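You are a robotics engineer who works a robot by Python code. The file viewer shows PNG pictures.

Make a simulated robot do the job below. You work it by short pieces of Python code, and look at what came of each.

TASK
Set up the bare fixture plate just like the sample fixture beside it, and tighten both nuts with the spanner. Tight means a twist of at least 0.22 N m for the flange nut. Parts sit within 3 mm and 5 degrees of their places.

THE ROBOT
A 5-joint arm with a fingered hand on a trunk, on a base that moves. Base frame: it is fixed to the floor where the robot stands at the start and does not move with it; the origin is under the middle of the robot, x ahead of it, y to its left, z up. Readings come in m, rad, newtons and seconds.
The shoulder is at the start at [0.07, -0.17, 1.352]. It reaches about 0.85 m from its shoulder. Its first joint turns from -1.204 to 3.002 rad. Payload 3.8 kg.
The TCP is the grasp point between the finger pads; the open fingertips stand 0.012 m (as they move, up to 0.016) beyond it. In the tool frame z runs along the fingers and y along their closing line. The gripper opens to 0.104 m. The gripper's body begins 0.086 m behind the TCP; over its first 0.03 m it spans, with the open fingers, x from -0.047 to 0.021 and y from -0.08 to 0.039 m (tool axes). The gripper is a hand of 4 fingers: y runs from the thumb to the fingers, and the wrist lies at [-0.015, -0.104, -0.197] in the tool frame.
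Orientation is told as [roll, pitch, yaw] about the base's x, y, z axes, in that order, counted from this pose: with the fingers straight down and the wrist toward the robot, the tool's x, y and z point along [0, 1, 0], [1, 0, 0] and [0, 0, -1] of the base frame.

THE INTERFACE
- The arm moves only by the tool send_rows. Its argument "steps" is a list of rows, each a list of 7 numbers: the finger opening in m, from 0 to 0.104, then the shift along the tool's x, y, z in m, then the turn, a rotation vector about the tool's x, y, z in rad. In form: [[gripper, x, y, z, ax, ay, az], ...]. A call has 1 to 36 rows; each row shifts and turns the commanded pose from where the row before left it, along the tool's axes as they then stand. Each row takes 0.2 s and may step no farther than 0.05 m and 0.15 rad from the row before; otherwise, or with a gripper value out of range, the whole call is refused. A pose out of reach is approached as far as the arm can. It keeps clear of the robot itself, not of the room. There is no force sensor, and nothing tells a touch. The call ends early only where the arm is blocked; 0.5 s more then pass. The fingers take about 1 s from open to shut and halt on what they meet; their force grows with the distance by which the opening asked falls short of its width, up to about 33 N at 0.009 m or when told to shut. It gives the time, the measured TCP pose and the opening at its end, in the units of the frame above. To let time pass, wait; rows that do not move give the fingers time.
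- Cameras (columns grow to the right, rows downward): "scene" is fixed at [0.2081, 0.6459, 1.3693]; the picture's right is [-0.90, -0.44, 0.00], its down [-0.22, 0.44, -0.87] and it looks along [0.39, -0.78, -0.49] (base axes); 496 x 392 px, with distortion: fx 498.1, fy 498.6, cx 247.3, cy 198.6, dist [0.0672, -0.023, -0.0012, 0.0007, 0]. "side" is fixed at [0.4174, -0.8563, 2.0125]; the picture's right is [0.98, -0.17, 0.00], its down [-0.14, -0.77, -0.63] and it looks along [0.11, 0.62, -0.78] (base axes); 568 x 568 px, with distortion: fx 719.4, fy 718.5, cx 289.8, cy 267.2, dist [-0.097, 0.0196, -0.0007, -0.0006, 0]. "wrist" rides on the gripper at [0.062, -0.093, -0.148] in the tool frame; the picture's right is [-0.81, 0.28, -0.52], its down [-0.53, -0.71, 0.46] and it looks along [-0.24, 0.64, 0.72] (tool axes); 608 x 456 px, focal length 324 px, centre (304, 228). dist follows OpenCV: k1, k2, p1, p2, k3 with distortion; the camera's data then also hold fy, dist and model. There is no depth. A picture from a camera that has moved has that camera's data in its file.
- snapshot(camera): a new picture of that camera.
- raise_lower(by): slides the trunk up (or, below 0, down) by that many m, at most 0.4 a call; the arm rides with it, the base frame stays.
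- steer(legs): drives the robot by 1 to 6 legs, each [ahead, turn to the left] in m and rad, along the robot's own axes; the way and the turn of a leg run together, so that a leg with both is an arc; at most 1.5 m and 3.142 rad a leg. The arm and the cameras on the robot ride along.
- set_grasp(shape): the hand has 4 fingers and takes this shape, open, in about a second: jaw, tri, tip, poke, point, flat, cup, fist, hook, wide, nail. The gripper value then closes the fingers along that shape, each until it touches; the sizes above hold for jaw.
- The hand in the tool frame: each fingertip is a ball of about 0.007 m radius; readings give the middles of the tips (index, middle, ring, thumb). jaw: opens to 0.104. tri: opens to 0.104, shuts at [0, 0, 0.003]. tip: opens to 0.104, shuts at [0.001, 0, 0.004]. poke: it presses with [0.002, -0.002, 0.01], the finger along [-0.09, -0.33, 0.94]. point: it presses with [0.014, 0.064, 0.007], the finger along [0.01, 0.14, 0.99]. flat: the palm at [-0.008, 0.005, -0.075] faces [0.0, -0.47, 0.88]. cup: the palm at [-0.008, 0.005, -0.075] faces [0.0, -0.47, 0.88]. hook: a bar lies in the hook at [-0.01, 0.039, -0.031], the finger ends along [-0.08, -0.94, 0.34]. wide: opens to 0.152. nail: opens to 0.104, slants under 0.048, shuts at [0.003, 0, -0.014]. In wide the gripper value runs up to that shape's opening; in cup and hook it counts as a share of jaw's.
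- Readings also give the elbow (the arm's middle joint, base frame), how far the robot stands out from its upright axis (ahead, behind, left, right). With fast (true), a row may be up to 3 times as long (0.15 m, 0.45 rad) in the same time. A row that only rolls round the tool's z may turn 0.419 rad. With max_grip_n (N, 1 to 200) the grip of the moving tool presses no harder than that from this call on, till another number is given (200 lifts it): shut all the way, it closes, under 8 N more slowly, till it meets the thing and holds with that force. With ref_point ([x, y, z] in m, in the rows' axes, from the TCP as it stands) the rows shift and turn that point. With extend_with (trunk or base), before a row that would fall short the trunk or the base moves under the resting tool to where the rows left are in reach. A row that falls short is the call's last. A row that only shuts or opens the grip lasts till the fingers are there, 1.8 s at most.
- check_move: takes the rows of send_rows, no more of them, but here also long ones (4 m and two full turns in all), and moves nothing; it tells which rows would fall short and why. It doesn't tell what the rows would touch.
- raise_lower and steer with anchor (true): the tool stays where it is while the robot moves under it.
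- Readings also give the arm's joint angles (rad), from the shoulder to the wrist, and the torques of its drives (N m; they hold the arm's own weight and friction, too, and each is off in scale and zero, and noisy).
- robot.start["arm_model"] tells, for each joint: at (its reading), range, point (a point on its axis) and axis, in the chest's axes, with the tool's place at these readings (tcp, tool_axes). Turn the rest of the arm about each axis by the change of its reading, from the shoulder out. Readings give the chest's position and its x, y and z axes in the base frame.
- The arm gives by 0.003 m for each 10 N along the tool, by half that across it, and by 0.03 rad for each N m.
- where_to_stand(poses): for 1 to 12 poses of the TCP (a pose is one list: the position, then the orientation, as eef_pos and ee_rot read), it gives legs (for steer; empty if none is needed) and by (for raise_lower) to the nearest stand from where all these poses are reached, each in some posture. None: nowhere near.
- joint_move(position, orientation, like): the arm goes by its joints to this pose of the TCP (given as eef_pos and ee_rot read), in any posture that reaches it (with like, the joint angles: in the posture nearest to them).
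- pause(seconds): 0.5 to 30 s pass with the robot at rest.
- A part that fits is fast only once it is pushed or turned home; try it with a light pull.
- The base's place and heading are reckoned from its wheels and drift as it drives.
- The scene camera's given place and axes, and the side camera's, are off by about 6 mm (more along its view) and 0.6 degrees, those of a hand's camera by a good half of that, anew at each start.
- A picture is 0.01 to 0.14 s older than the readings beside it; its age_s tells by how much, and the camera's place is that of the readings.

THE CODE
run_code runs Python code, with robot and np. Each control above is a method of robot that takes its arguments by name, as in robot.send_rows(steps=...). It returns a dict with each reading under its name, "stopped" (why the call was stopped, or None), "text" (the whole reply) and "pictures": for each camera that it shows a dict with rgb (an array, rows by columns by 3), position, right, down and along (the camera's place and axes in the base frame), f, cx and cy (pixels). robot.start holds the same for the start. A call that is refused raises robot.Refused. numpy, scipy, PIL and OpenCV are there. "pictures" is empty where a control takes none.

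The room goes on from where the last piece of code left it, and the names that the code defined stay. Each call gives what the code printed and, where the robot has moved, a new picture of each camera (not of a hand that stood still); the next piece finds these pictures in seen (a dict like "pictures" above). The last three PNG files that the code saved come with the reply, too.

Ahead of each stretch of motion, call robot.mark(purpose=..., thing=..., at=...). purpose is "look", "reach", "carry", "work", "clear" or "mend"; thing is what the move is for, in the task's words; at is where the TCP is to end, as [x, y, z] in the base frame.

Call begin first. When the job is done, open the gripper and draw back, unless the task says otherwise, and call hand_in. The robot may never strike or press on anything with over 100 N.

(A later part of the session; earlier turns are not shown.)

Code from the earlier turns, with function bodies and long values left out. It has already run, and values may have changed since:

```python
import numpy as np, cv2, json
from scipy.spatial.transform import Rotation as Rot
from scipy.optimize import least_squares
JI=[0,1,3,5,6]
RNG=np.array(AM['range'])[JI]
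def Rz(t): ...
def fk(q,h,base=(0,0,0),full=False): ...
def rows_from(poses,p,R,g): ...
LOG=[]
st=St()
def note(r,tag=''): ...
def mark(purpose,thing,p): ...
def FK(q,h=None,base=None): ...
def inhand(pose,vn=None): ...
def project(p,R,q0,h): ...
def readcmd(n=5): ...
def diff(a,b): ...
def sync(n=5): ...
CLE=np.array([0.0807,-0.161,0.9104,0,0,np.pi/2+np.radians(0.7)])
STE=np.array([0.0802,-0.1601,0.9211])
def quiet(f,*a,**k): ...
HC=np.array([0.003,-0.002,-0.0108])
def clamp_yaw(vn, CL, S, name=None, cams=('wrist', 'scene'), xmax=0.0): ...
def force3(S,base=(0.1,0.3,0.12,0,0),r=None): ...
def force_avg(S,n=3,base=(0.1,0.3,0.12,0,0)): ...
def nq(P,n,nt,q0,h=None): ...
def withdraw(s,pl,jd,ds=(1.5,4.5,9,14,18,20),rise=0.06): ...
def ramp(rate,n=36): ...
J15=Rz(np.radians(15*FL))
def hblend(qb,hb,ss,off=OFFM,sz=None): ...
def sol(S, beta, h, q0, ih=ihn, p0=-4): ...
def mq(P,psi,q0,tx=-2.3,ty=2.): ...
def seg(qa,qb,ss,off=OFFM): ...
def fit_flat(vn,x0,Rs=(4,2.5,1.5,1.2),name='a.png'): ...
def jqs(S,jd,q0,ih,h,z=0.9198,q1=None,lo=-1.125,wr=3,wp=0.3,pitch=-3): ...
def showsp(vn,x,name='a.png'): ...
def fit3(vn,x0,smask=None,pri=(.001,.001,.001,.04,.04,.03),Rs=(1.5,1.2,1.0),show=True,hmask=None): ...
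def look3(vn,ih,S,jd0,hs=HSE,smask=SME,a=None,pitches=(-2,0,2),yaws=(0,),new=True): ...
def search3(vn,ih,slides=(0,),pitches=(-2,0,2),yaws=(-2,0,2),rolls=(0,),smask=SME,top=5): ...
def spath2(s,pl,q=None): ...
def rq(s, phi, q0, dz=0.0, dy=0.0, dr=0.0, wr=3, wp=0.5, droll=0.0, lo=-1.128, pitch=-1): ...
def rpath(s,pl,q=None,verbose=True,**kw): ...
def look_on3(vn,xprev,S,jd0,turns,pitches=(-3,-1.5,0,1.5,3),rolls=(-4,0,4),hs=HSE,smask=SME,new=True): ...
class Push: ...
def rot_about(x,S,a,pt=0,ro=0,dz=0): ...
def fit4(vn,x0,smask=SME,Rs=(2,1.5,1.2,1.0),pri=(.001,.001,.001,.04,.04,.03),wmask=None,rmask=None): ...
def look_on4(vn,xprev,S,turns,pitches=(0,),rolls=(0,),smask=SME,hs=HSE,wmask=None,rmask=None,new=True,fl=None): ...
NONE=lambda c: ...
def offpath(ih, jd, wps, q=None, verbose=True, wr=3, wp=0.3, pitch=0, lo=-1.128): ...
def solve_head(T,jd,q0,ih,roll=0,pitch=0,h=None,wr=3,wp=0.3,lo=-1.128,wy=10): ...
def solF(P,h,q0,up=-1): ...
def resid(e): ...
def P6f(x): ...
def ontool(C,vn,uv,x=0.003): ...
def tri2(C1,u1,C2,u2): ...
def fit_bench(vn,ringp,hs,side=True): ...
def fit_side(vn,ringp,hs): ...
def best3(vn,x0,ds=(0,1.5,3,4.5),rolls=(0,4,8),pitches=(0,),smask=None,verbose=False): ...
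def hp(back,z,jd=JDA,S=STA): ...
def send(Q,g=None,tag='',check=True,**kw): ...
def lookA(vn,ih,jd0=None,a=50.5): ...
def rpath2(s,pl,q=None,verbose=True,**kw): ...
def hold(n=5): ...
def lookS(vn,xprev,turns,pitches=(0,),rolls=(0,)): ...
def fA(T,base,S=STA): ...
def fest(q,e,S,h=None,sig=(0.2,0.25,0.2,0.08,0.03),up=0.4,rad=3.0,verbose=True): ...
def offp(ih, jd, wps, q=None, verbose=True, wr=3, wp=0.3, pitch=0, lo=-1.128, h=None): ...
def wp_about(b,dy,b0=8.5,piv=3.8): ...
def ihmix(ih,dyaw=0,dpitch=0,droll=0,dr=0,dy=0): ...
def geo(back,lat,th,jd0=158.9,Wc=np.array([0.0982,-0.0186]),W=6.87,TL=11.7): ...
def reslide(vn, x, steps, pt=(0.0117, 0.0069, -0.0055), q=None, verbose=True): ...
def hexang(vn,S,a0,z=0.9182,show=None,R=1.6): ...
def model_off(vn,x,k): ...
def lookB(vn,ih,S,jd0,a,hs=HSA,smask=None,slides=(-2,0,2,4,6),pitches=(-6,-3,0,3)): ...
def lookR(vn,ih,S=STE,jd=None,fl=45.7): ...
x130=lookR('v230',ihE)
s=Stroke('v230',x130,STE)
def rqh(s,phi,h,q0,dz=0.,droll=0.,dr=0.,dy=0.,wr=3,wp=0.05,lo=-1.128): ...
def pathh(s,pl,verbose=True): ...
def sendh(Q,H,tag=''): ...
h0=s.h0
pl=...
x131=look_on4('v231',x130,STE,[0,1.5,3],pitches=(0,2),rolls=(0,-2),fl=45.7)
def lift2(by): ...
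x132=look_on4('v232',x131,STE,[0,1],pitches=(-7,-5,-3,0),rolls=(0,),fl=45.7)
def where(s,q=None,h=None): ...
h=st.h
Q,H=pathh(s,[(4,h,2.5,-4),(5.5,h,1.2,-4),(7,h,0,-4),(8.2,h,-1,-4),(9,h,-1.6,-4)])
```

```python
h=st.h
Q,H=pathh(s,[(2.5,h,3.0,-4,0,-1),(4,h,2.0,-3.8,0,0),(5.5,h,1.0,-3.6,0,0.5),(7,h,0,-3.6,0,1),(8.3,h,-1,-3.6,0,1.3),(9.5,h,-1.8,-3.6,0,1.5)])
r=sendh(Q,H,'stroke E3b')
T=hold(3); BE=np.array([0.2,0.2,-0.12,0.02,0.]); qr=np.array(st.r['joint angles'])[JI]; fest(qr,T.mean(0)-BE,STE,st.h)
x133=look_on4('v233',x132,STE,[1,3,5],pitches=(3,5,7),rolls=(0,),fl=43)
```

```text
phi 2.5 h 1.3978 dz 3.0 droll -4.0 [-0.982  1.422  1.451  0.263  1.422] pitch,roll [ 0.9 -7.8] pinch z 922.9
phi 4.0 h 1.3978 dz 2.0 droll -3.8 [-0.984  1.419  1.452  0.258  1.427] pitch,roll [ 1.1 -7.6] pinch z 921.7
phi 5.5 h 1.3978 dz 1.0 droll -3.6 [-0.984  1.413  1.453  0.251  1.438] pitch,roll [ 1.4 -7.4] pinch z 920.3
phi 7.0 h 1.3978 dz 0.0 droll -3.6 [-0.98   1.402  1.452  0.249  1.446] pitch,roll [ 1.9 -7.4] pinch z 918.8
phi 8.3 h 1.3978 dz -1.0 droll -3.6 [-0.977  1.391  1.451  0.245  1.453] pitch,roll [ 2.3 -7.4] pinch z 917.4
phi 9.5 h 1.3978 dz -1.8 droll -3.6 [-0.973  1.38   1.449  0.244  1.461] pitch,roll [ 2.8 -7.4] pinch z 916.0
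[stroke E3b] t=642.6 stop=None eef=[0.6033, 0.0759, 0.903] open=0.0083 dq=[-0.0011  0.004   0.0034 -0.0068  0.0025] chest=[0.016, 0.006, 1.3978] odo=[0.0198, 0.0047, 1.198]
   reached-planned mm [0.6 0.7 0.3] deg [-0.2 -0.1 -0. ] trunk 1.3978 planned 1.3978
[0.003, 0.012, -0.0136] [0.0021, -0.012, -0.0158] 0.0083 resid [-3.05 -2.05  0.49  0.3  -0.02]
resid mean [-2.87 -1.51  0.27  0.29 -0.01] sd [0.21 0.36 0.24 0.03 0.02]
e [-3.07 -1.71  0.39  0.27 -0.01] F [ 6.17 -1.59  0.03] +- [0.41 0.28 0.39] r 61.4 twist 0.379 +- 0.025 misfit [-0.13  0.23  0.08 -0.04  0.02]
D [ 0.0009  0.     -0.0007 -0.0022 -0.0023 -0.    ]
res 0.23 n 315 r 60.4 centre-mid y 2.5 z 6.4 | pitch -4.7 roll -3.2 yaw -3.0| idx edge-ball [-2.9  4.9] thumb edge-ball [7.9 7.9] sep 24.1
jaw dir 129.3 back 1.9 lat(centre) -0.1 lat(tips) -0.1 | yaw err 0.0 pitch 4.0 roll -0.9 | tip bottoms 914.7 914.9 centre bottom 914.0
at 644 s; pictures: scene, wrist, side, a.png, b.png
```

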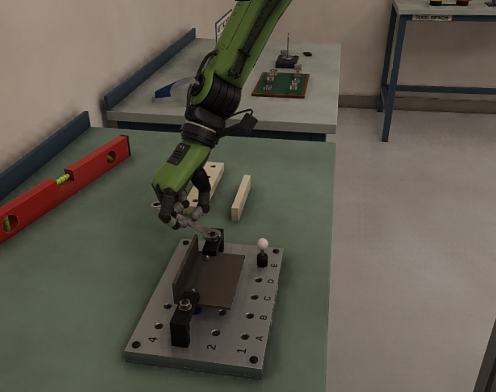

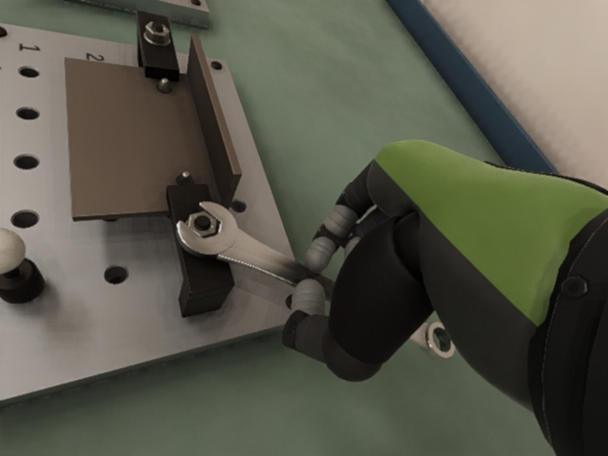

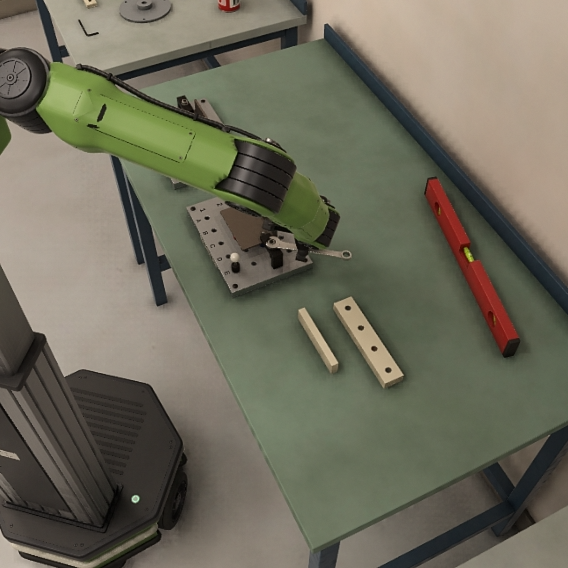

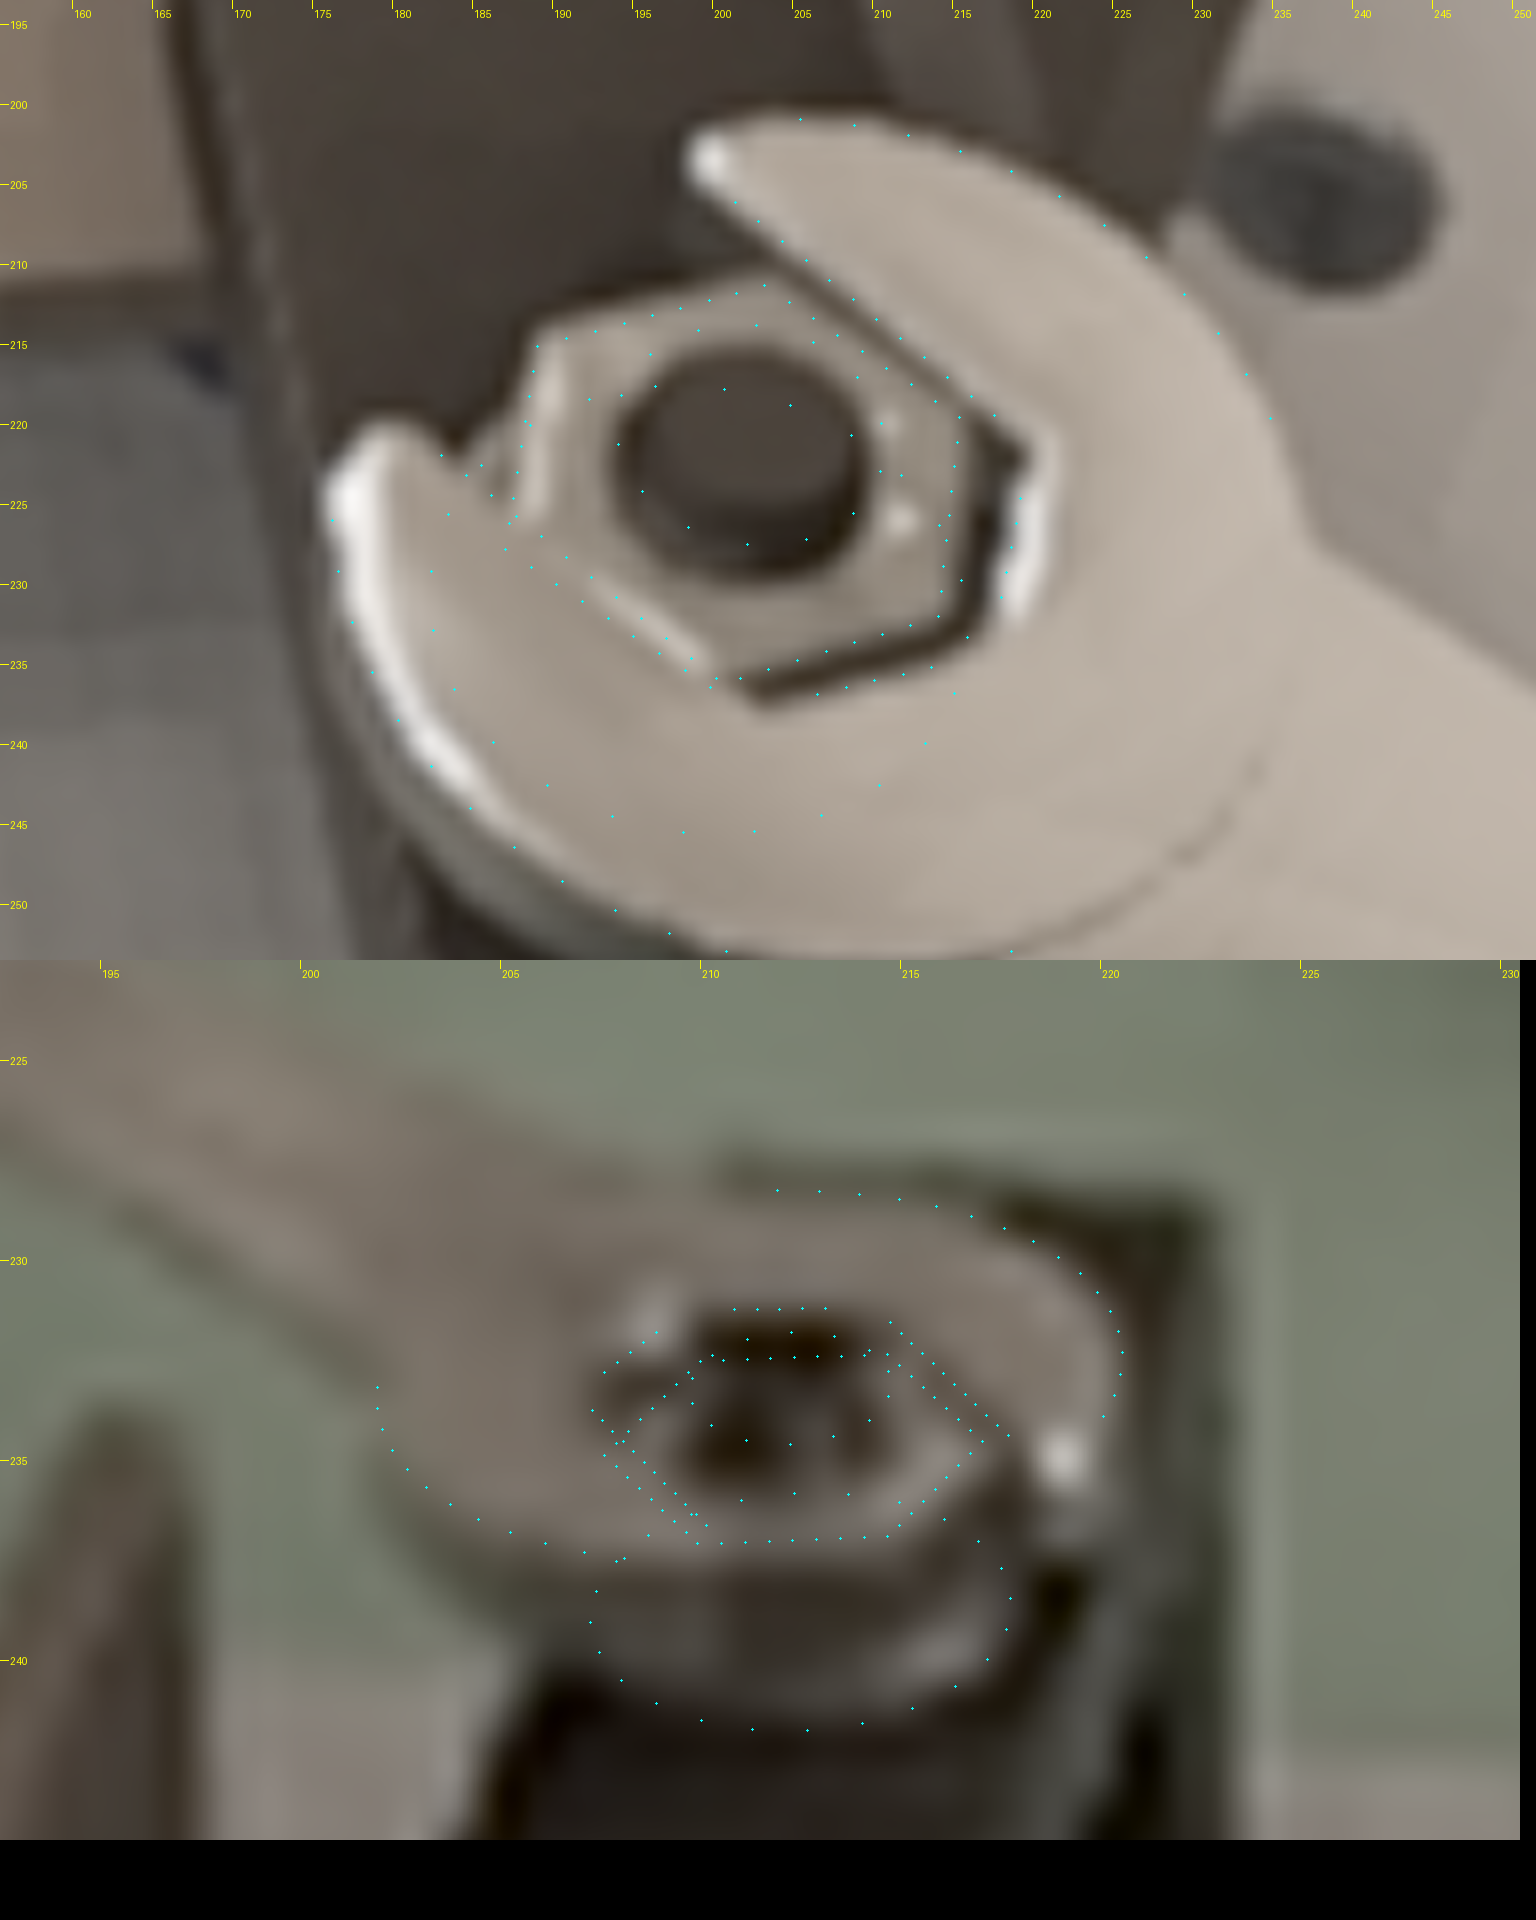

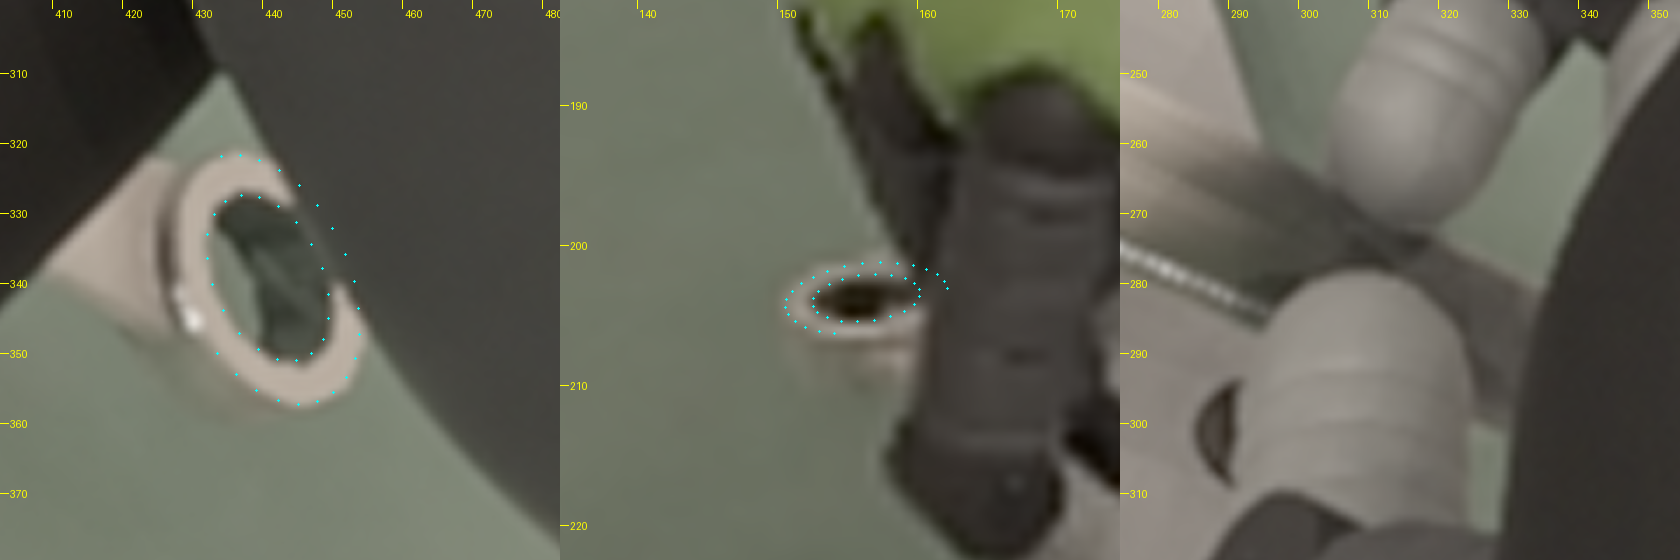

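```python
for vn,a in (('v230',45.7),('v231',45.7),('v232',45.7),('v233',42)): _=hexang(vn,STE,a)
clamp_yaw('v233',CLE,STE)
last=None
for i,l in enumerate(LOG):
    if l['time']>380 and ('troke' in l['tag'] or 'turn' in l['tag'] or 'hold' in l['tag'] or 'tight' in l['tag'] or 'bite' in l['tag']):
        print(i,l['tag'],l['time'],l['eef_pos'],l['fingertips'][0],l['fingertips'][3],resid(l).round(2))
```

```text
0.01]
255 hold 579.8 [0.535, 0.2995, 0.9179] [0.0038, 0.0098, -0.0135] [0.0026, -0.0135, -0.0164] [-0.3   0.65 -0.57 -0.06  0.03]
256 hold 580.1 [0.535, 0.2995, 0.9179] [0.0038, 0.0098, -0.0135] [0.002, -0.0134, -0.0161] [ 0.22  0.49 -0.42 -0.07 -0.  ]
257 hold 580.4 [0.5349, 0.2995, 0.9179] [0.0038, 0.0098, -0.0135] [0.002, -0.0134, -0.0161] [ 0.21  0.36 -0.44 -0.01 -0.03]
258 hold 580.7 [0.535, 0.2995, 0.9179] [0.0038, 0.0098, -0.0135] [0.002, -0.0134, -0.0161] [ 0.2   0.2  -0.54 -0.01 -0.01]
259 hold 581.0 [0.535, 0.2995, 0.9179] [0.0038, 0.0098, -0.0135] [0.002, -0.0134, -0.0161] [ 0.15  0.24 -0.56  0.   -0.  ]
260 hold 581.3 [0.535, 0.2995, 0.9179] [0.0038, 0.0098, -0.0135] [0.002, -0.0134, -0.0161] [ 0.1   0.1  -0.51 -0.03 -0.01]
261 A turn 1 582.8 [0.5473, 0.2889, 0.9138] [0.0041, 0.0106, -0.0127] [0.0016, -0.0122, -0.0161] [-0.91 -0.25 -0.79  0.15 -0.06]
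262 hold 583.1 [0.5477, 0.2885, 0.9137] [0.0041, 0.0106, -0.0127] [0.0016, -0.0122, -0.0161] [-0.79 -0.26 -0.43  0.04 -0.02]
263 hold 583.4 [0.5477, 0.2885, 0.9136] [0.0041, 0.0106, -0.0127] [0.0016, -0.0122, -0.0161] [-0.45  0.2  -0.45  0.1  -0.02]
264 hold 583.7 [0.5477, 0.2886, 0.9136] [0.0041, 0.0106, -0.0127] [0.0016, -0.0122, -0.0161] [-0.49  0.15 -0.3   0.12 -0.01]
265 hold 584.0 [0.5477, 0.2886, 0.9136] [0.0041, 0.0106, -0.0127] [0.0016, -0.0122, -0.0161] [-0.52  0.02 -0.19  0.09 -0.02]
266 hold 584.3 [0.5477, 0.2886, 0.9136] [0.0041, 0.0106, -0.0127] [0.0016, -0.0122, -0.0161] [-0.43 -0.15 -0.22  0.09  0.  ]
267 A turn 2 585.7 [0.5545, 0.2709, 0.9057] [0.0041, 0.0099, -0.0124] [0.0021, -0.0132, -0.0165] [-1.61 -0.72  0.42  0.48  0.03]
268 hold 586.0 [0.5545, 0.271, 0.9055] [0.0041, 0.0099, -0.0124] [0.0014, -0.0129, -0.0158] [-1.22 -0.26  0.59  0.39  0.07]
269 hold 586.3 [0.5544, 0.2712, 0.9054] [0.0041, 0.0099, -0.0124] [0.0014, -0.0129, -0.0158] [-1.26 -0.26  0.61  0.48  0.  ]
270 hold 586.6 [0.5545, 0.2711, 0.9054] [0.0041, 0.0099, -0.0124] [0.0014, -0.0129, -0.0158] [-1.08 -0.31  0.52  0.48  0.04]
271 hold 586.9 [0.5545, 0.2711, 0.9054] [0.0041, 0.0099, -0.0124] [0.0014, -0.0129, -0.0158] [-1.02 -0.62  0.49  0.45 -0.01]
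272 hold 587.2 [0.5544, 0.2711, 0.9054] [0.0041, 0.0099, -0.0124] [0.0014, -0.0129, -0.0158] [-1.19 -0.34  0.58  0.47 -0.01]
273 A turn 3 588.5 [0.5569, 0.2618, 0.9038] [0.0041, 0.0099, -0.0124] [0.0014, -0.0128, -0.016] [-0.98 -0.64  0.7   0.45  0.02]
274 hold 588.8 [0.5569, 0.2618, 0.9038] [0.0041, 0.0099, -0.0124] [0.0014, -0.0128, -0.016] [-1.16 -0.79  0.47  0.56  0.01]
275 hold 589.1 [0.5569, 0.2617, 0.9039] [0.0041, 0.0099, -0.0124] [0.0014, -0.0128, -0.016] [-1.19 -0.88  0.81  0.53  0.02]
276 hold 589.4 [0.5569, 0.2617, 0.9039] [0.0041, 0.0099, -0.0124] [0.0014, -0.0128, -0.016] [-1.09 -0.62  0.63  0.52  0.05]
277 hold 589.7 [0.5569, 0.2617, 0.9039] [0.0041, 0.0099, -0.0124] [0.0014, -0.0128, -0.016] [-1.03 -0.78  0.78  0.53  0.02]
278 hold 590.0 [0.5569, 0.2617, 0.9039] [0.0041, 0.0099, -0.0124] [0.0014, -0.0128, -0.016] [-1.17 -0.48  0.54  0.52  0.03]
279 hold 590.3 [0.5569, 0.2617, 0.9039] [0.0041, 0.0099, -0.0124] [0.0014, -0.0128, -0.016] [-0.94 -0.72  0.52  0.52  0.03]
280 hold 590.6 [0.5569, 0.2617, 0.9039] [0.0041, 0.0099, -0.0124] [0.0014, -0.0128, -0.016] [-0.97 -0.61  0.57  0.51  0.01]
282 hold 592.0 [0.5568, 0.2645, 0.9045] [0.0038, 0.0082, -0.0128] [0.0019, -0.0124, -0.0155] [-0.08 -0.14 -0.36  0.03 -0.02]
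283 hold 592.3 [0.5569, 0.2644, 0.9042] [0.0038, 0.0082, -0.0128] [0.0019, -0.0124, -0.0155] [ 0.1  -0.01 -0.3  -0.11  0.  ]
284 hold 592.6 [0.5569, 0.2644, 0.9042] [0.0038, 0.0082, -0.0128] [0.0019, -0.0124, -0.0155] [ 0.16  0.22 -0.28 -0.08  0.  ]
285 hold 592.9 [0.5569, 0.2644, 0.9042] [0.0038, 0.0082, -0.0128] [0.0019, -0.0124, -0.0155] [ 0.52  0.36 -0.36 -0.09 -0.02]
293 to second bite A 603.4 [0.5291, 0.3265, 0.9231] [0.003, 0.01, -0.0125] [0.003, -0.0127, -0.0147] [-0.37 -0.07 -0.01 -0.   -0.01]
298 hold 608.0 [0.5175, 0.3111, 0.9219] [0.0031, 0.0108, -0.0125] [0.0025, -0.0127, -0.0161] [-0.44  0.45 -0.02  0.42  0.1 ]
299 hold 608.3 [0.5172, 0.3112, 0.922] [0.0031, 0.0108, -0.0125] [0.0025, -0.0127, -0.0161] [-0.8   0.4   0.19  0.45  0.07]
300 hold 608.6 [0.5173, 0.3112, 0.922] [0.0031, 0.0108, -0.0125] [0.0025, -0.0127, -0.0161] [-0.82  0.33  0.35  0.4   0.07]
301 hold 608.9 [0.5173, 0.3112, 0.9219] [0.0031, 0.0108, -0.0125] [0.0025, -0.0127, -0.0161] [-0.99  0.25  0.28  0.38  0.07]
302 hold 609.3 [0.5172, 0.3111, 0.9219] [0.0031, 0.0108, -0.0125] [0.0025, -0.0127, -0.0161] [-0.72  0.03  0.29  0.4   0.04]
303 A turn 4 610.7 [0.5361, 0.2998, 0.9202] [0.0031, 0.0108, -0.0125] [0.0025, -0.0121, -0.0156] [-0.59 -0.57 -1.7  -0.44 -0.04]
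304 hold 611.0 [0.5362, 0.2997, 0.92] [0.0031, 0.0108, -0.0125] [0.0025, -0.0121, -0.0156] [-0.36 -0.27 -1.45 -0.46 -0.08]
305 hold 611.3 [0.5361, 0.2998, 0.92] [0.0031, 0.0108, -0.0125] [0.0025, -0.0121, -0.0156] [-0.37 -0.24 -1.69 -0.47 -0.08]
306 hold 611.6 [0.5361, 0.2998, 0.92] [0.0031, 0.0108, -0.0125] [0.0025, -0.0121, -0.0156] [-0.3  -0.1  -1.52 -0.48 -0.1 ]
307 hold 611.9 [0.5361, 0.2998, 0.9199] [0.0031, 0.0108, -0.0125] [0.0025, -0.0121, -0.0156] [-0.39 -0.07 -1.46 -0.49 -0.07]
308 hold 612.2 [0.5361, 0.2998, 0.9199] [0.0031, 0.0108, -0.0125] [0.0025, -0.0121, -0.0156] [-0.26 -0.04 -1.45 -0.44 -0.1 ]
309 A turn 5 613.6 [0.5479, 0.2861, 0.9134] [0.0031, 0.0108, -0.0125] [0.0016, -0.0125, -0.0147] [-0.29 -0.83 -1.8  -0.37 -0.08]
310 hold 613.8 [0.5479, 0.2859, 0.9135] [0.0031, 0.0108, -0.0125] [0.0016, -0.0125, -0.0147] [-0.59 -0.66 -1.54 -0.57 -0.09]
311 hold 614.1 [0.5479, 0.286, 0.9135] [0.0031, 0.0108, -0.0125] [0.0016, -0.0125, -0.0147] [-0.94 -0.54 -1.76 -0.55 -0.12]
312 hold 614.4 [0.5479, 0.286, 0.9135] [0.0031, 0.0108, -0.0125] [0.0016, -0.0125, -0.0147] [-0.94 -0.62 -1.41 -0.52 -0.11]
313 hold 614.7 [0.5479, 0.286, 0.9134] [0.0031, 0.0108, -0.0125] [0.0016, -0.0125, -0.0147] [-0.83 -0.4  -1.5  -0.49 -0.11]
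314 hold 615.0 [0.5479, 0.286, 0.9134] [0.0031, 0.0108, -0.0125] [0.0016, -0.0125, -0.0147] [-0.71 -0.6  -1.51 -0.49 -0.13]
315 A turn 6 616.1 [0.5524, 0.2771, 0.9095] [0.0031, 0.0108, -0.0125] [0.0029, -0.012, -0.0161] [-1.17 -1.53 -1.38 -0.31 -0.12]
316 hold 616.4 [0.5526, 0.2769, 0.9095] [0.0031, 0.0108, -0.0125] [0.0029, -0.012, -0.0161] [-1.53 -1.01 -1.28 -0.36 -0.08]
317 hold 616.7 [0.5526, 0.2768, 0.9095] [0.0031, 0.0108, -0.0125] [0.0029, -0.012, -0.0161] [-1.4  -1.05 -1.26 -0.31 -0.09]
318 hold 617.0 [0.5526, 0.2768, 0.9094] [0.0031, 0.0108, -0.0125] [0.0029, -0.012, -0.0161] [-1.57 -0.79 -1.24 -0.28 -0.12]
319 hold 617.3 [0.5526, 0.2768, 0.9094] [0.0031, 0.0108, -0.0125] [0.0029, -0.012, -0.0161] [-1.29 -1.01 -1.36 -0.3  -0.11]
321 hold 618.6 [0.5526, 0.2826, 0.9103] [0.0034, 0.0099, -0.0135] [0.0021, -0.0135, -0.0148] [ 0.52 -0.21 -0.7  -0.12 -0.05]
322 hold 618.8 [0.5525, 0.2827, 0.9103] [0.0034, 0.0099, -0.0135] [0.0021, -0.0135, -0.0148] [ 0.77 -0.19 -0.7  -0.16 -0.07]
333 hold 634.2 [0.6217, 0.0765, 0.9137] [0.0032, 0.0112, -0.0125] [0.0022, -0.0125, -0.0147] [ 0.5  -0.17 -0.32  0.14 -0.01]
334 hold 634.5 [0.6217, 0.0765, 0.9137] [0.0032, 0.0112, -0.0125] [0.0022, -0.0125, -0.0147] [ 0.31  0.02 -0.12  0.07  0.01]
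335 hold 634.8 [0.6218, 0.0765, 0.9137] [0.0032, 0.0112, -0.0125] [0.0022, -0.0125, -0.0147] [-0.11  0.46 -0.33  0.01 -0.01]
336 hold 635.1 [0.6217, 0.0765, 0.9137] [0.0032, 0.0112, -0.0125] [0.0022, -0.0125, -0.0147] [ 0.2   0.35 -0.21  0.06 -0.  ]
340 stroke E3a 640.3 [0.6064, 0.0833, 0.905] [0.0032, 0.0112, -0.0125] [0.0018, -0.0132, -0.0155] [-0.63 -0.17 -0.08  0.11 -0.02]
342 stroke E3b 642.6 [0.6033, 0.0759, 0.903] [0.003, 0.012, -0.0136] [0.0021, -0.012, -0.0158] [-3.05 -2.05  0.49  0.3  -0.02]
343 hold 642.9 [0.6032, 0.0756, 0.9029] [0.003, 0.012, -0.0136] [0.0021, -0.012, -0.0158] [-2.9  -1.54  0.31  0.33 -0.02]
344 hold 643.2 [0.6032, 0.0756, 0.9028] [0.003, 0.012, -0.0136] [0.0021, -0.012, -0.0158] [-3.03 -1.41  0.41  0.27  0.01]
345 hold 643.6 [0.6032, 0.0756, 0.9029] [0.003, 0.012, -0.0136] [0.0021, -0.012, -0.0158] [-2.53 -1.05 -0.14  0.24 -0.04]
at 644 s; pictures: none, as the robot has not moved
```

```python
for vn,a in (('v230',45.7),('v231',45.7),('v232',45.7),('v233',42)): _=hexang(vn,STE,a)
clamp_yaw('v233',CLE,STE)
for i,l in enumerate(LOG[:256]):
    if l['time']>380 and l['eef_pos'][1]<0.2 and l['eef_pos'][2]<0.93 and l['eef_pos'][2]>0.89 and l.get('shape')=='nail':
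        print(i,l['tag'][:18],l['time'],l['eef_pos'],l['fingertips'][0],l['fingertips'][3],resid(l).round(2))
qr=np.array(st.r['joint angles'])[JI]; fest(qr,T.mean(0)-BE,STE,st.h); print(fest.J.round(3))
```

```text
v230 offset [-0.29 -0.12] flats 46.5 af 12.73 [22. 52. 88. 54. 37. 32.]
v231 offset [ 0.08 -0.48] flats 46.5 af 13.10 [25. 54. 92. 55. 47. 47.]
v232 offset [-0.11 -0.09] flats 46.7 af 12.84 [21. 53. 86. 39. 34. 29.]
v233 offset [0.15 0.22] flats 42.4 af 13.21 [29. 55. 77. 27. 45. 49.]
v233 ['wrist yaw off 1.30 (res 0.12 n 50) shift [-1.   0.4]', 'scene yaw off 0.34 (res 0.08 n 18) shift [-0.1  0.1]']
137 nut2 twist 380.9 [0.5412, 0.0968, 0.9058] [0.0034, 0.0188, -0.0126] [0.0016, -0.0196, -0.0148] [ 0.07  0.08 -0.12 -0.01 -0.03]
138 nut2 twist 386.6 [0.5438, 0.096, 0.9068] [0.0023, 0.0195, -0.0138] [0.0016, -0.0196, -0.0148] [-0.12  0.13 -0.09 -0.   -0.02]
139 nut2 twist 392.7 [0.5431, 0.0966, 0.9086] [0.0037, 0.0186, -0.0138] [0.0016, -0.0196, -0.0148] [ 0.28 -0.16  0.07  0.02  0.01]
140 nut2 twist 398.4 [0.5425, 0.0976, 0.9066] [0.0032, 0.0176, -0.0129] [0.0016, -0.0196, -0.0148] [ 0.19  0.17 -0.12 -0.01  0.03]
182 up to the nut 476.1 [0.6121, 0.0537, 0.9273] [0.003, 0.0087, -0.013] [0.0018, -0.014, -0.0155] [ 0.59 -0.02 -0.13  0.06 -0.04]
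183 jaw onto the nut 478.2 [0.5968, 0.061, 0.9252] [0.0048, 0.0083, -0.0132] [0.0018, -0.014, -0.0155] [ 0.6  -0.61  0.91  0.4   0.01]
184 level the spanner 480.1 [0.5971, 0.0614, 0.9131] [0.0051, 0.0033, -0.014] [0.0035, -0.0082, -0.0148] [ 0.59  0.02 -0.15  0.09 -0.01]
186 trunk 484.3 [0.6183, 0.0641, 0.9263] [0.0028, 0.0201, -0.0129] [0.0022, -0.0199, -0.0151] [-0.48 -0.51 -0.11 -0.08 -0.02]
192 lift the spanner 492.8 [0.5969, 0.0623, 0.9069] [0.0042, 0.0102, -0.0128] [0.0028, -0.0117, -0.016] [ 0.41 -0.17  0.22  0.03  0.03]
194 down beside nut E 497.9 [0.6235, 0.1304, 0.9183] [0.0042, 0.0102, -0.0128] [0.0031, -0.0127, -0.015] [ 0.29  0.21  0.08 -0.07  0.  ]
195 to the mouth 499.0 [0.6167, 0.1324, 0.9169] [0.0042, 0.0102, -0.0128] [0.0031, -0.0127, -0.015] [-0.03  0.6   0.43  0.01 -0.02]
196 slide on 500.4 [0.6067, 0.1325, 0.9209] [0.0042, 0.0102, -0.0128] [0.0031, -0.0127, -0.015] [-0.07  0.13 -0.11  0.06 -0.01]
197 jaw home 502.0 [0.6018, 0.131, 0.9183] [0.0042, 0.0102, -0.0128] [0.0031, -0.0127, -0.015] [-0.14  0.31  0.29  0.25  0.04]
198 stroke 503.2 [0.6029, 0.1235, 0.9178] [0.0042, 0.0102, -0.0128] [0.0031, -0.0127, -0.015] [-1.26 -0.61 -0.3   0.35 -0.03]
199 stroke 504.5 [0.6067, 0.1152, 0.9135] [0.0031, 0.0116, -0.0131] [0.0043, -0.0131, -0.0148] [-1.2  -1.03  0.12  0.1   0.04]
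200 stroke 505.8 [0.6059, 0.1047, 0.9061] [0.0032, 0.0115, -0.0123] [0.0035, -0.0133, -0.0142] [-1.22  0.38 -0.78 -0.01 -0.02]
201 stroke 507.1 [0.6054, 0.097, 0.901] [0.003, 0.012, -0.0134] [0.0035, -0.0133, -0.0142] [-1.17 -1.03 -0.53  0.21 -0.  ]
202 hold 507.4 [0.6054, 0.097, 0.901] [0.003, 0.012, -0.0134] [0.0035, -0.0133, -0.0142] [-1.54 -0.86 -0.26  0.17 -0.05]
203 hold 507.7 [0.6054, 0.097, 0.901] [0.003, 0.012, -0.0134] [0.0035, -0.0133, -0.0142] [-1.6  -0.95 -0.17  0.22 -0.02]
204 hold 508.0 [0.6054, 0.0969, 0.901] [0.003, 0.012, -0.0134] [0.0035, -0.0133, -0.0142] [-1.71 -0.85 -0.21  0.21  0.02]
205 hold 508.3 [0.6054, 0.097, 0.901] [0.003, 0.012, -0.0134] [0.0035, -0.0133, -0.0142] [-1.62 -0.82 -0.37  0.22 -0.02]
206 hold 508.6 [0.6054, 0.097, 0.901] [0.003, 0.012, -0.0134] [0.0035, -0.0133, -0.0142] [-1.28 -0.84 -0.15  0.24 -0.01]
207 jaw off 511.1 [0.6264, 0.1044, 0.9043] [0.0035, 0.0056, -0.0147] [0.0023, -0.0088, -0.0152] [ 0.14  0.73  0.08 -0.11 -0.05]
216 down behind nut E 528.0 [0.6214, 0.1281, 0.9219] [0.0031, 0.0096, -0.013] [0.0015, -0.0136, -0.0143] [ 0.65  0.17 -0.11 -0.04 -0.06]
217 slide on E (2nd) 529.1 [0.6115, 0.1292, 0.9197] [0.0029, 0.0107, -0.0137] [0.0028, -0.0131, -0.0145] [-0.76  0.09  0.95  0.51  0.1 ]
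218 tips over the flan 530.1 [0.6143, 0.1255, 0.9201] [0.0029, 0.0103, -0.0121] [0.0028, -0.0131, -0.0145] [ 0.28  0.34 -0.73  0.11 -0.  ]
219 slide on E (2nd) 531.4 [0.6091, 0.1249, 0.9201] [0.0029, 0.0103, -0.0121] [0.0028, -0.0131, -0.0145] [-0.31  0.27 -0.18 -0.    0.03]
220 home on E (2nd) 533.0 [0.5993, 0.1232, 0.9159] [0.0029, 0.0103, -0.0121] [0.0029, -0.0141, -0.0147] [-0.72 -0.2   0.03  0.37 -0.  ]
221 stroke E2a 534.6 [0.6027, 0.1131, 0.9119] [0.0029, 0.0103, -0.0121] [0.0017, -0.0125, -0.015] [-1.02 -0.9  -0.2   0.06  0.05]
222 stroke E2b 535.8 [0.6035, 0.1033, 0.9102] [0.0029, 0.0103, -0.0121] [0.0035, -0.0097, -0.0169] [-1.73 -0.83 -0.49  0.16  0.01]
223 stroke E2c 536.9 [0.6055, 0.0962, 0.9119] [0.0042, 0.0097, -0.0138] [0.0035, -0.0097, -0.0169] [-1.23 -1.16 -0.83 -0.01 -0.07]
224 stroke E2d, thumb  541.1 [0.6021, 0.0802, 0.9033] [0.003, 0.0153, -0.013] [0.0031, -0.01, -0.0156] [-1.39 -0.37 -0.69 -0.02 -0.05]
225 unload E2 542.1 [0.6023, 0.0842, 0.9086] [0.0031, 0.0139, -0.0133] [0.0031, -0.0116, -0.0158] [-0.13  0.46  0.06 -0.07  0.03]
226 finish shutting 542.4 [0.6023, 0.0841, 0.9086] [0.0031, 0.0139, -0.0133] [0.0031, -0.0116, -0.0158] [ 0.61  0.01 -0.37 -0.02 -0.01]
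227 off nut E 545.2 [0.6223, 0.0777, 0.9282] [0.004, 0.0056, -0.0138] [0.0023, -0.0064, -0.016] [ 0.2   0.04 -0.29 -0.04  0.  ]
228 over the ring 546.8 [0.6711, 0.0387, 0.9129] [0.002, 0.0224, -0.0131] [0.0017, -0.0234, -0.015] [ 0.21  0.53 -0.09 -0.11 -0.05]
e [-3.07 -1.71  0.39  0.27 -0.01] F [ 6.17 -1.59  0.03] +- [0.41 0.28 0.39] r 61.4 twist 0.379 +- 0.025 misfit [-0.13  0.23  0.08 -0.04  0.02]
[[-0.481 -0.014  0.208]
 [-0.292  0.09   0.196]
 [-0.073 -0.479  0.032]
 [-0.003 -0.204  0.055]
 [-0.014 -0.029  0.015]]
at 644 s; pictures: none, as the robot has not moved
```

```python
sync(9); where(s); h=st.h
Q,H=pathh(s,[(7.8,h,-1.2,-3.4,0,1.2),(6,h,-0.6,-2.8,0,0.8),(4.5,h,-0.2,-1.6,0,0.4),(3.5,h,0,0,0,0),(3.3,h,0.2,1.5,0,0)])
mark('clear','spanner off the flange nut at E3',FK(Q[-1])[0]+[0.014,-0.016,0.0])
r=sendh(Q,H,'unload E3')
x134=look_on4('v234',x133,STE,[-4,-3,-2],pitches=(-9,-7,-5,-3),rolls=(0,-2),fl=42.4); _=hexang('v234',STE,42.4)
```

```text
sync: reported-projected [ 0. -0. -0.  0.  0.  0.] projected-read [-1.7 -1.3 -1.  -1.4 -2.1  0.1]
phi 8.0 head off: fwd -0.4 left 2.2 dz -2.5 | droll -3.7 rigid pitch 2.6 pinch z 915.6
phi 7.8 h 1.3978 dz -1.2 droll -3.4 [-0.982  1.4    1.457  0.236  1.452] pitch,roll [ 1.7 -7.2] pinch z 917.7
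phi 6.0 h 1.3978 dz -0.6 droll -2.8 [-0.998  1.43   1.468  0.22   1.449] pitch,roll [ 0.3 -6.6] pinch z 919.6
phi 4.5 h 1.3978 dz -0.2 droll -1.6 [-1.021  1.469  1.484  0.196  1.461] pitch,roll [-1.2 -5.4] pinch z 921.3
phi 3.5 h 1.3978 dz 0.0 droll 0.0 [-1.049  1.513  1.5    0.169  1.487] pitch,roll [-2.6 -3.8] pinch z 922.6
phi 3.3 h 1.3978 dz 0.2 droll 1.5 [-1.074  1.55   1.509  0.152  1.517] pitch,roll [-3.5 -2.3] pinch z 923.3
[unload E3] t=645.0 stop=None eef=[0.6053, 0.0795, 0.9115] open=0.0078 dq=[ 0.0017 -0.0037  0.0044 -0.0052 -0.0024] chest=[0.0169, 0.0052, 1.3983] odo=[0.0198, 0.0046, 1.198]
   reached-planned mm [-1.   0.5  0. ] deg [ 0.1 -0.1 -0.1] trunk 1.3983 planned 1.3978
[0.0025, 0.01, -0.0129] [0.003, -0.0125, -0.0153] 0.0078 resid [ 0.23 -0.31  0.12  0.02 -0.  ]
D [ 0.0004 -0.      0.0003 -0.0025 -0.0022 -0.0008]
res 0.23 n 303 r 60.5 centre-mid y 1.6 z 5.5 | pitch -7.1 roll -11.2 yaw -0.8| idx edge-ball [-3.2  3.1] thumb edge-ball [6.4 8. ] sep 22.6
jaw dir 131.8 back 1.8 lat(centre) -0.2 lat(tips) -0.2 | yaw err 0.0 pitch -2.6 roll -4.0 | tip bottoms 913.5 914.4 centre bottom 914.4
v234 offset [0.  0.2] flats 43.0 af 12.79 [23. 50. 85. 40. 31. 25.]
at 645 s; pictures: scene, wrist, side, a.png, b.png
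```

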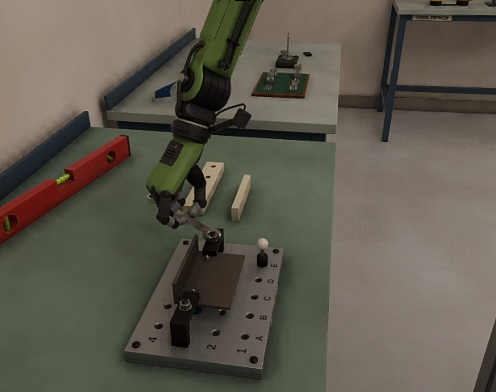

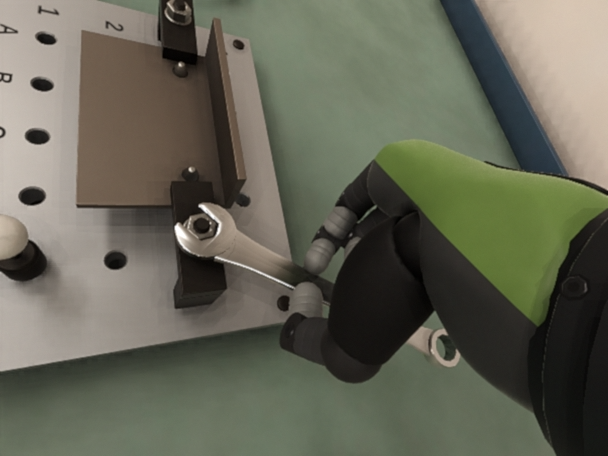

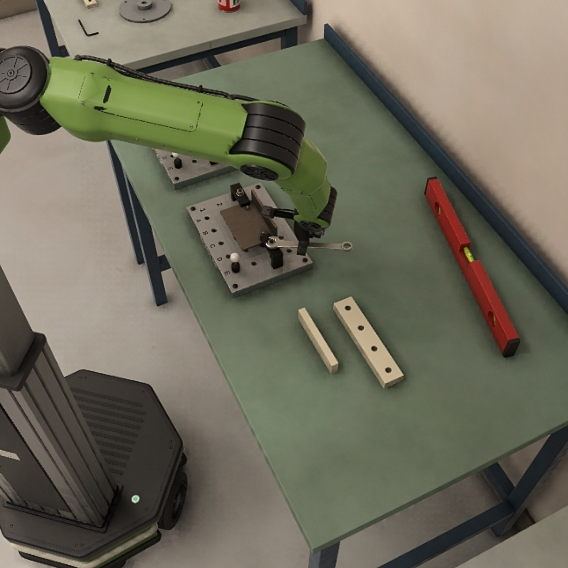

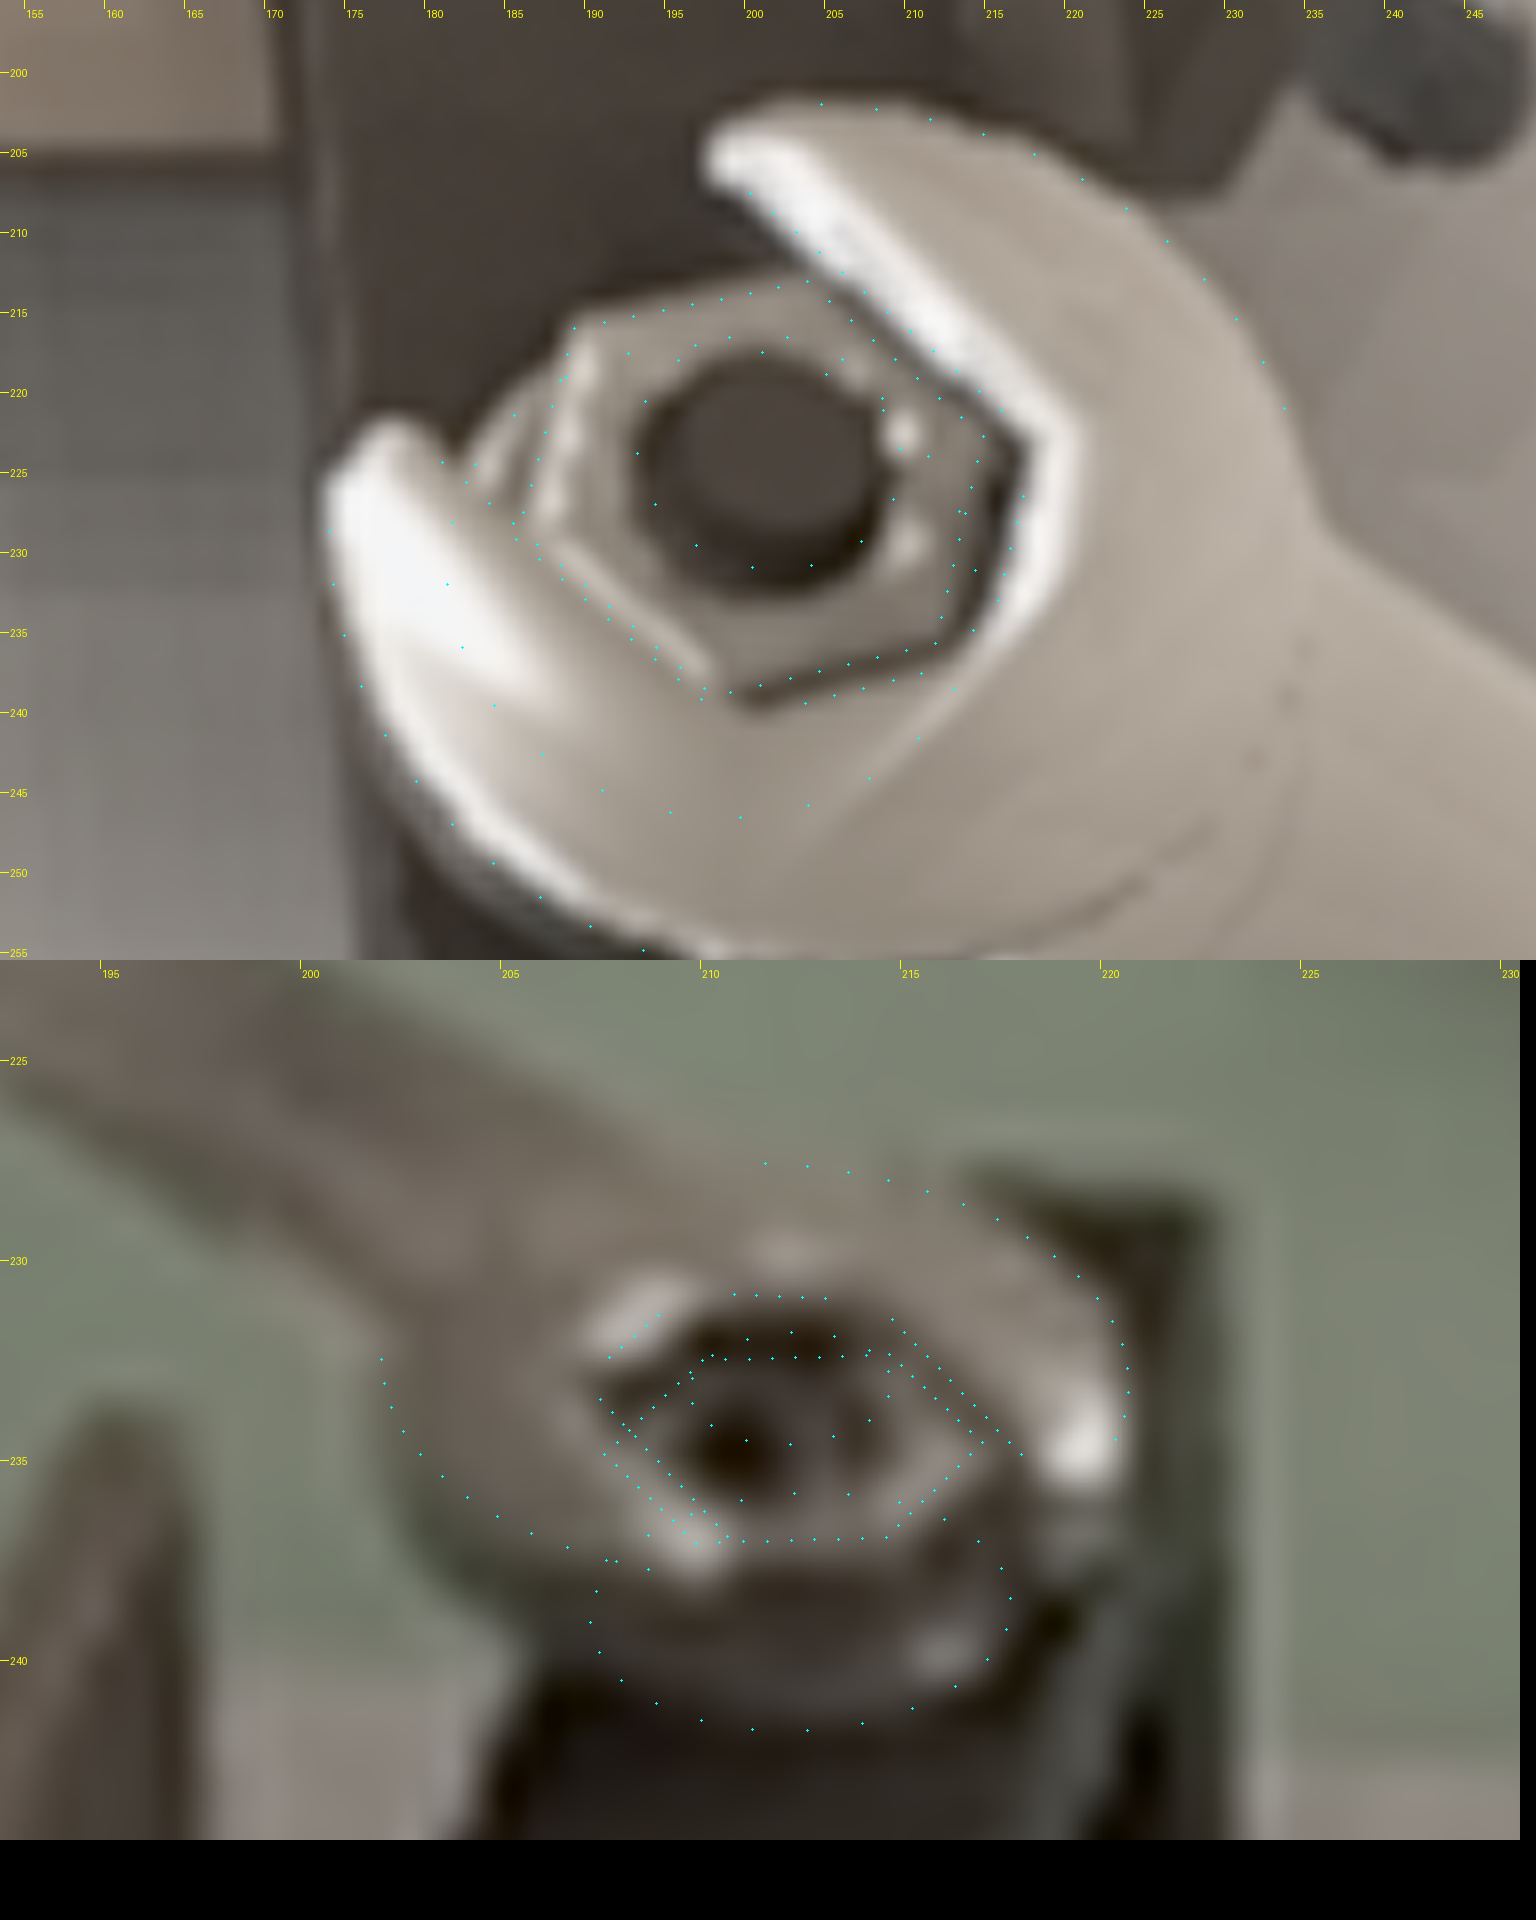

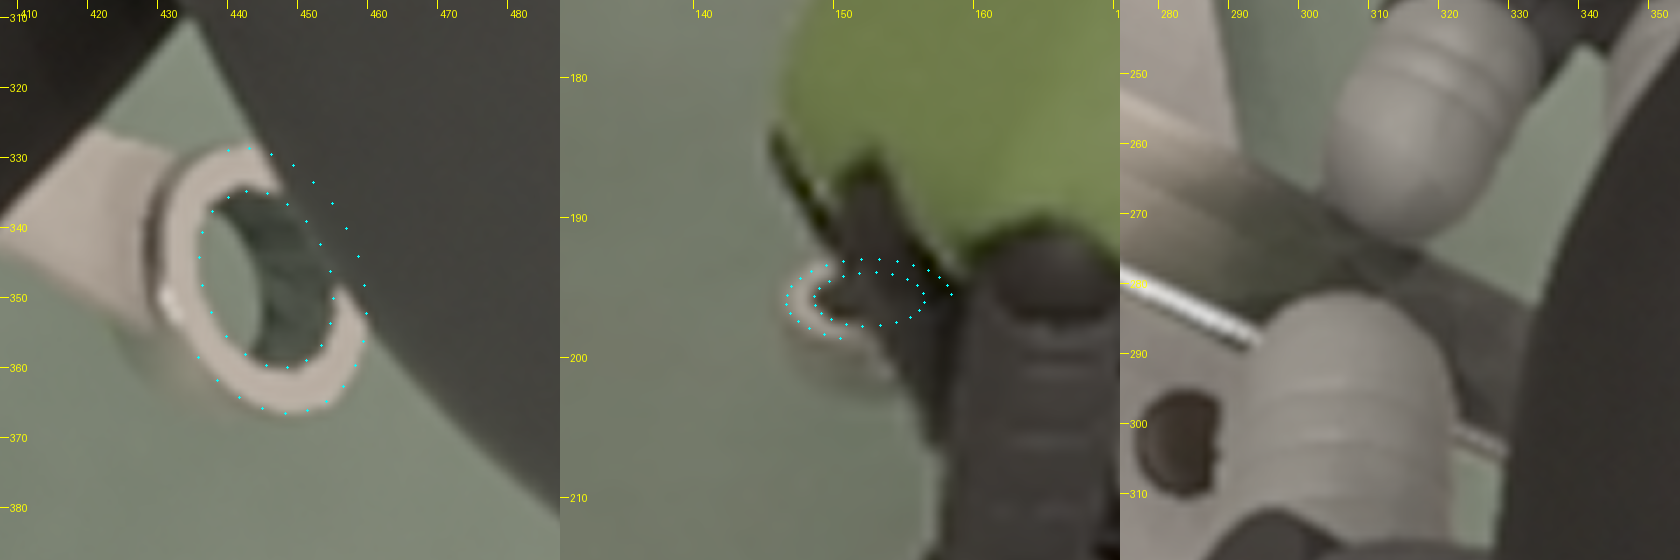

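```python
sync(9); ihW=inhand(x134,'v234')
Q=offp(ihW,132.7,[(1,0,0.3,0.6,1),(3,0,0.6,0.8,1.8),(6,0,0.8,0.8,1.8)])
r=send(Q,0.0,tag='off E 1'); print(r['fingertips'][0],r['fingertips'][3],r['opening'],resid(r).round(2))
x135=lookR('v235',ihW,STE,132.7,42.8)
```

```text
sync: reported-projected [ 0.2 -0.1 -0.4  0.1  0.1  0. ] projected-read [0.1 0.2 0.2 0.4 2.1 1.2]
(1, 0, 0.3, 0.6, 1) [-1.091  1.577  1.515  0.143  1.532] [-0.  -3.1 -2.9]
(3, 0, 0.6, 0.8, 1.8) [-1.105  1.596  1.51   0.144  1.547] [-0.  -3.5 -2.1]
(6, 0, 0.8, 0.8, 1.8) [-1.105  1.596  1.5    0.153  1.546] [-0.  -3.5 -2.1]
[off E 1] t=646.0 stop=None eef=[0.6102, 0.0791, 0.9141] open=0.0078 dq=[-0.0018  0.004   0.0038 -0.006   0.0038] chest=[0.017, 0.0048, 1.3979] odo=[0.0198, 0.0046, 1.198]
   reached-planned mm [-0.1  0.8 -0.3]
[0.0033, 0.01, -0.0136] [0.0028, -0.0143, -0.0142] 0.0078 [-0.13  0.38 -0.89 -0.21  0.  ]
D [ 0.0001  0.001   0.0004  0.0007 -0.0021  0.0012]
rigid : back 6.0 lat(centre) -0.8 lat(tips) -0.8 | yaw err 0.1 pitch -3.7 roll -2.1 | tip bottoms 914.3 914.8 centre bottom 915.2
res 0.22 n 294 r 60.7 centre-mid y 1.8 z 4.9 | pitch -8.1 roll -14.5 yaw -0.7| idx edge-ball [-3.9  2.9] thumb edge-ball [7.6 6.9] sep 24.3
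fitted: back 5.7 lat(centre) -0.2 lat(tips) -0.2 | yaw err 0.2 pitch -3.8 roll -5.6 | tip bottoms 913.4 914.7 centre bottom 914.7
at 646 s; pictures: scene, wrist, side, a.png
```

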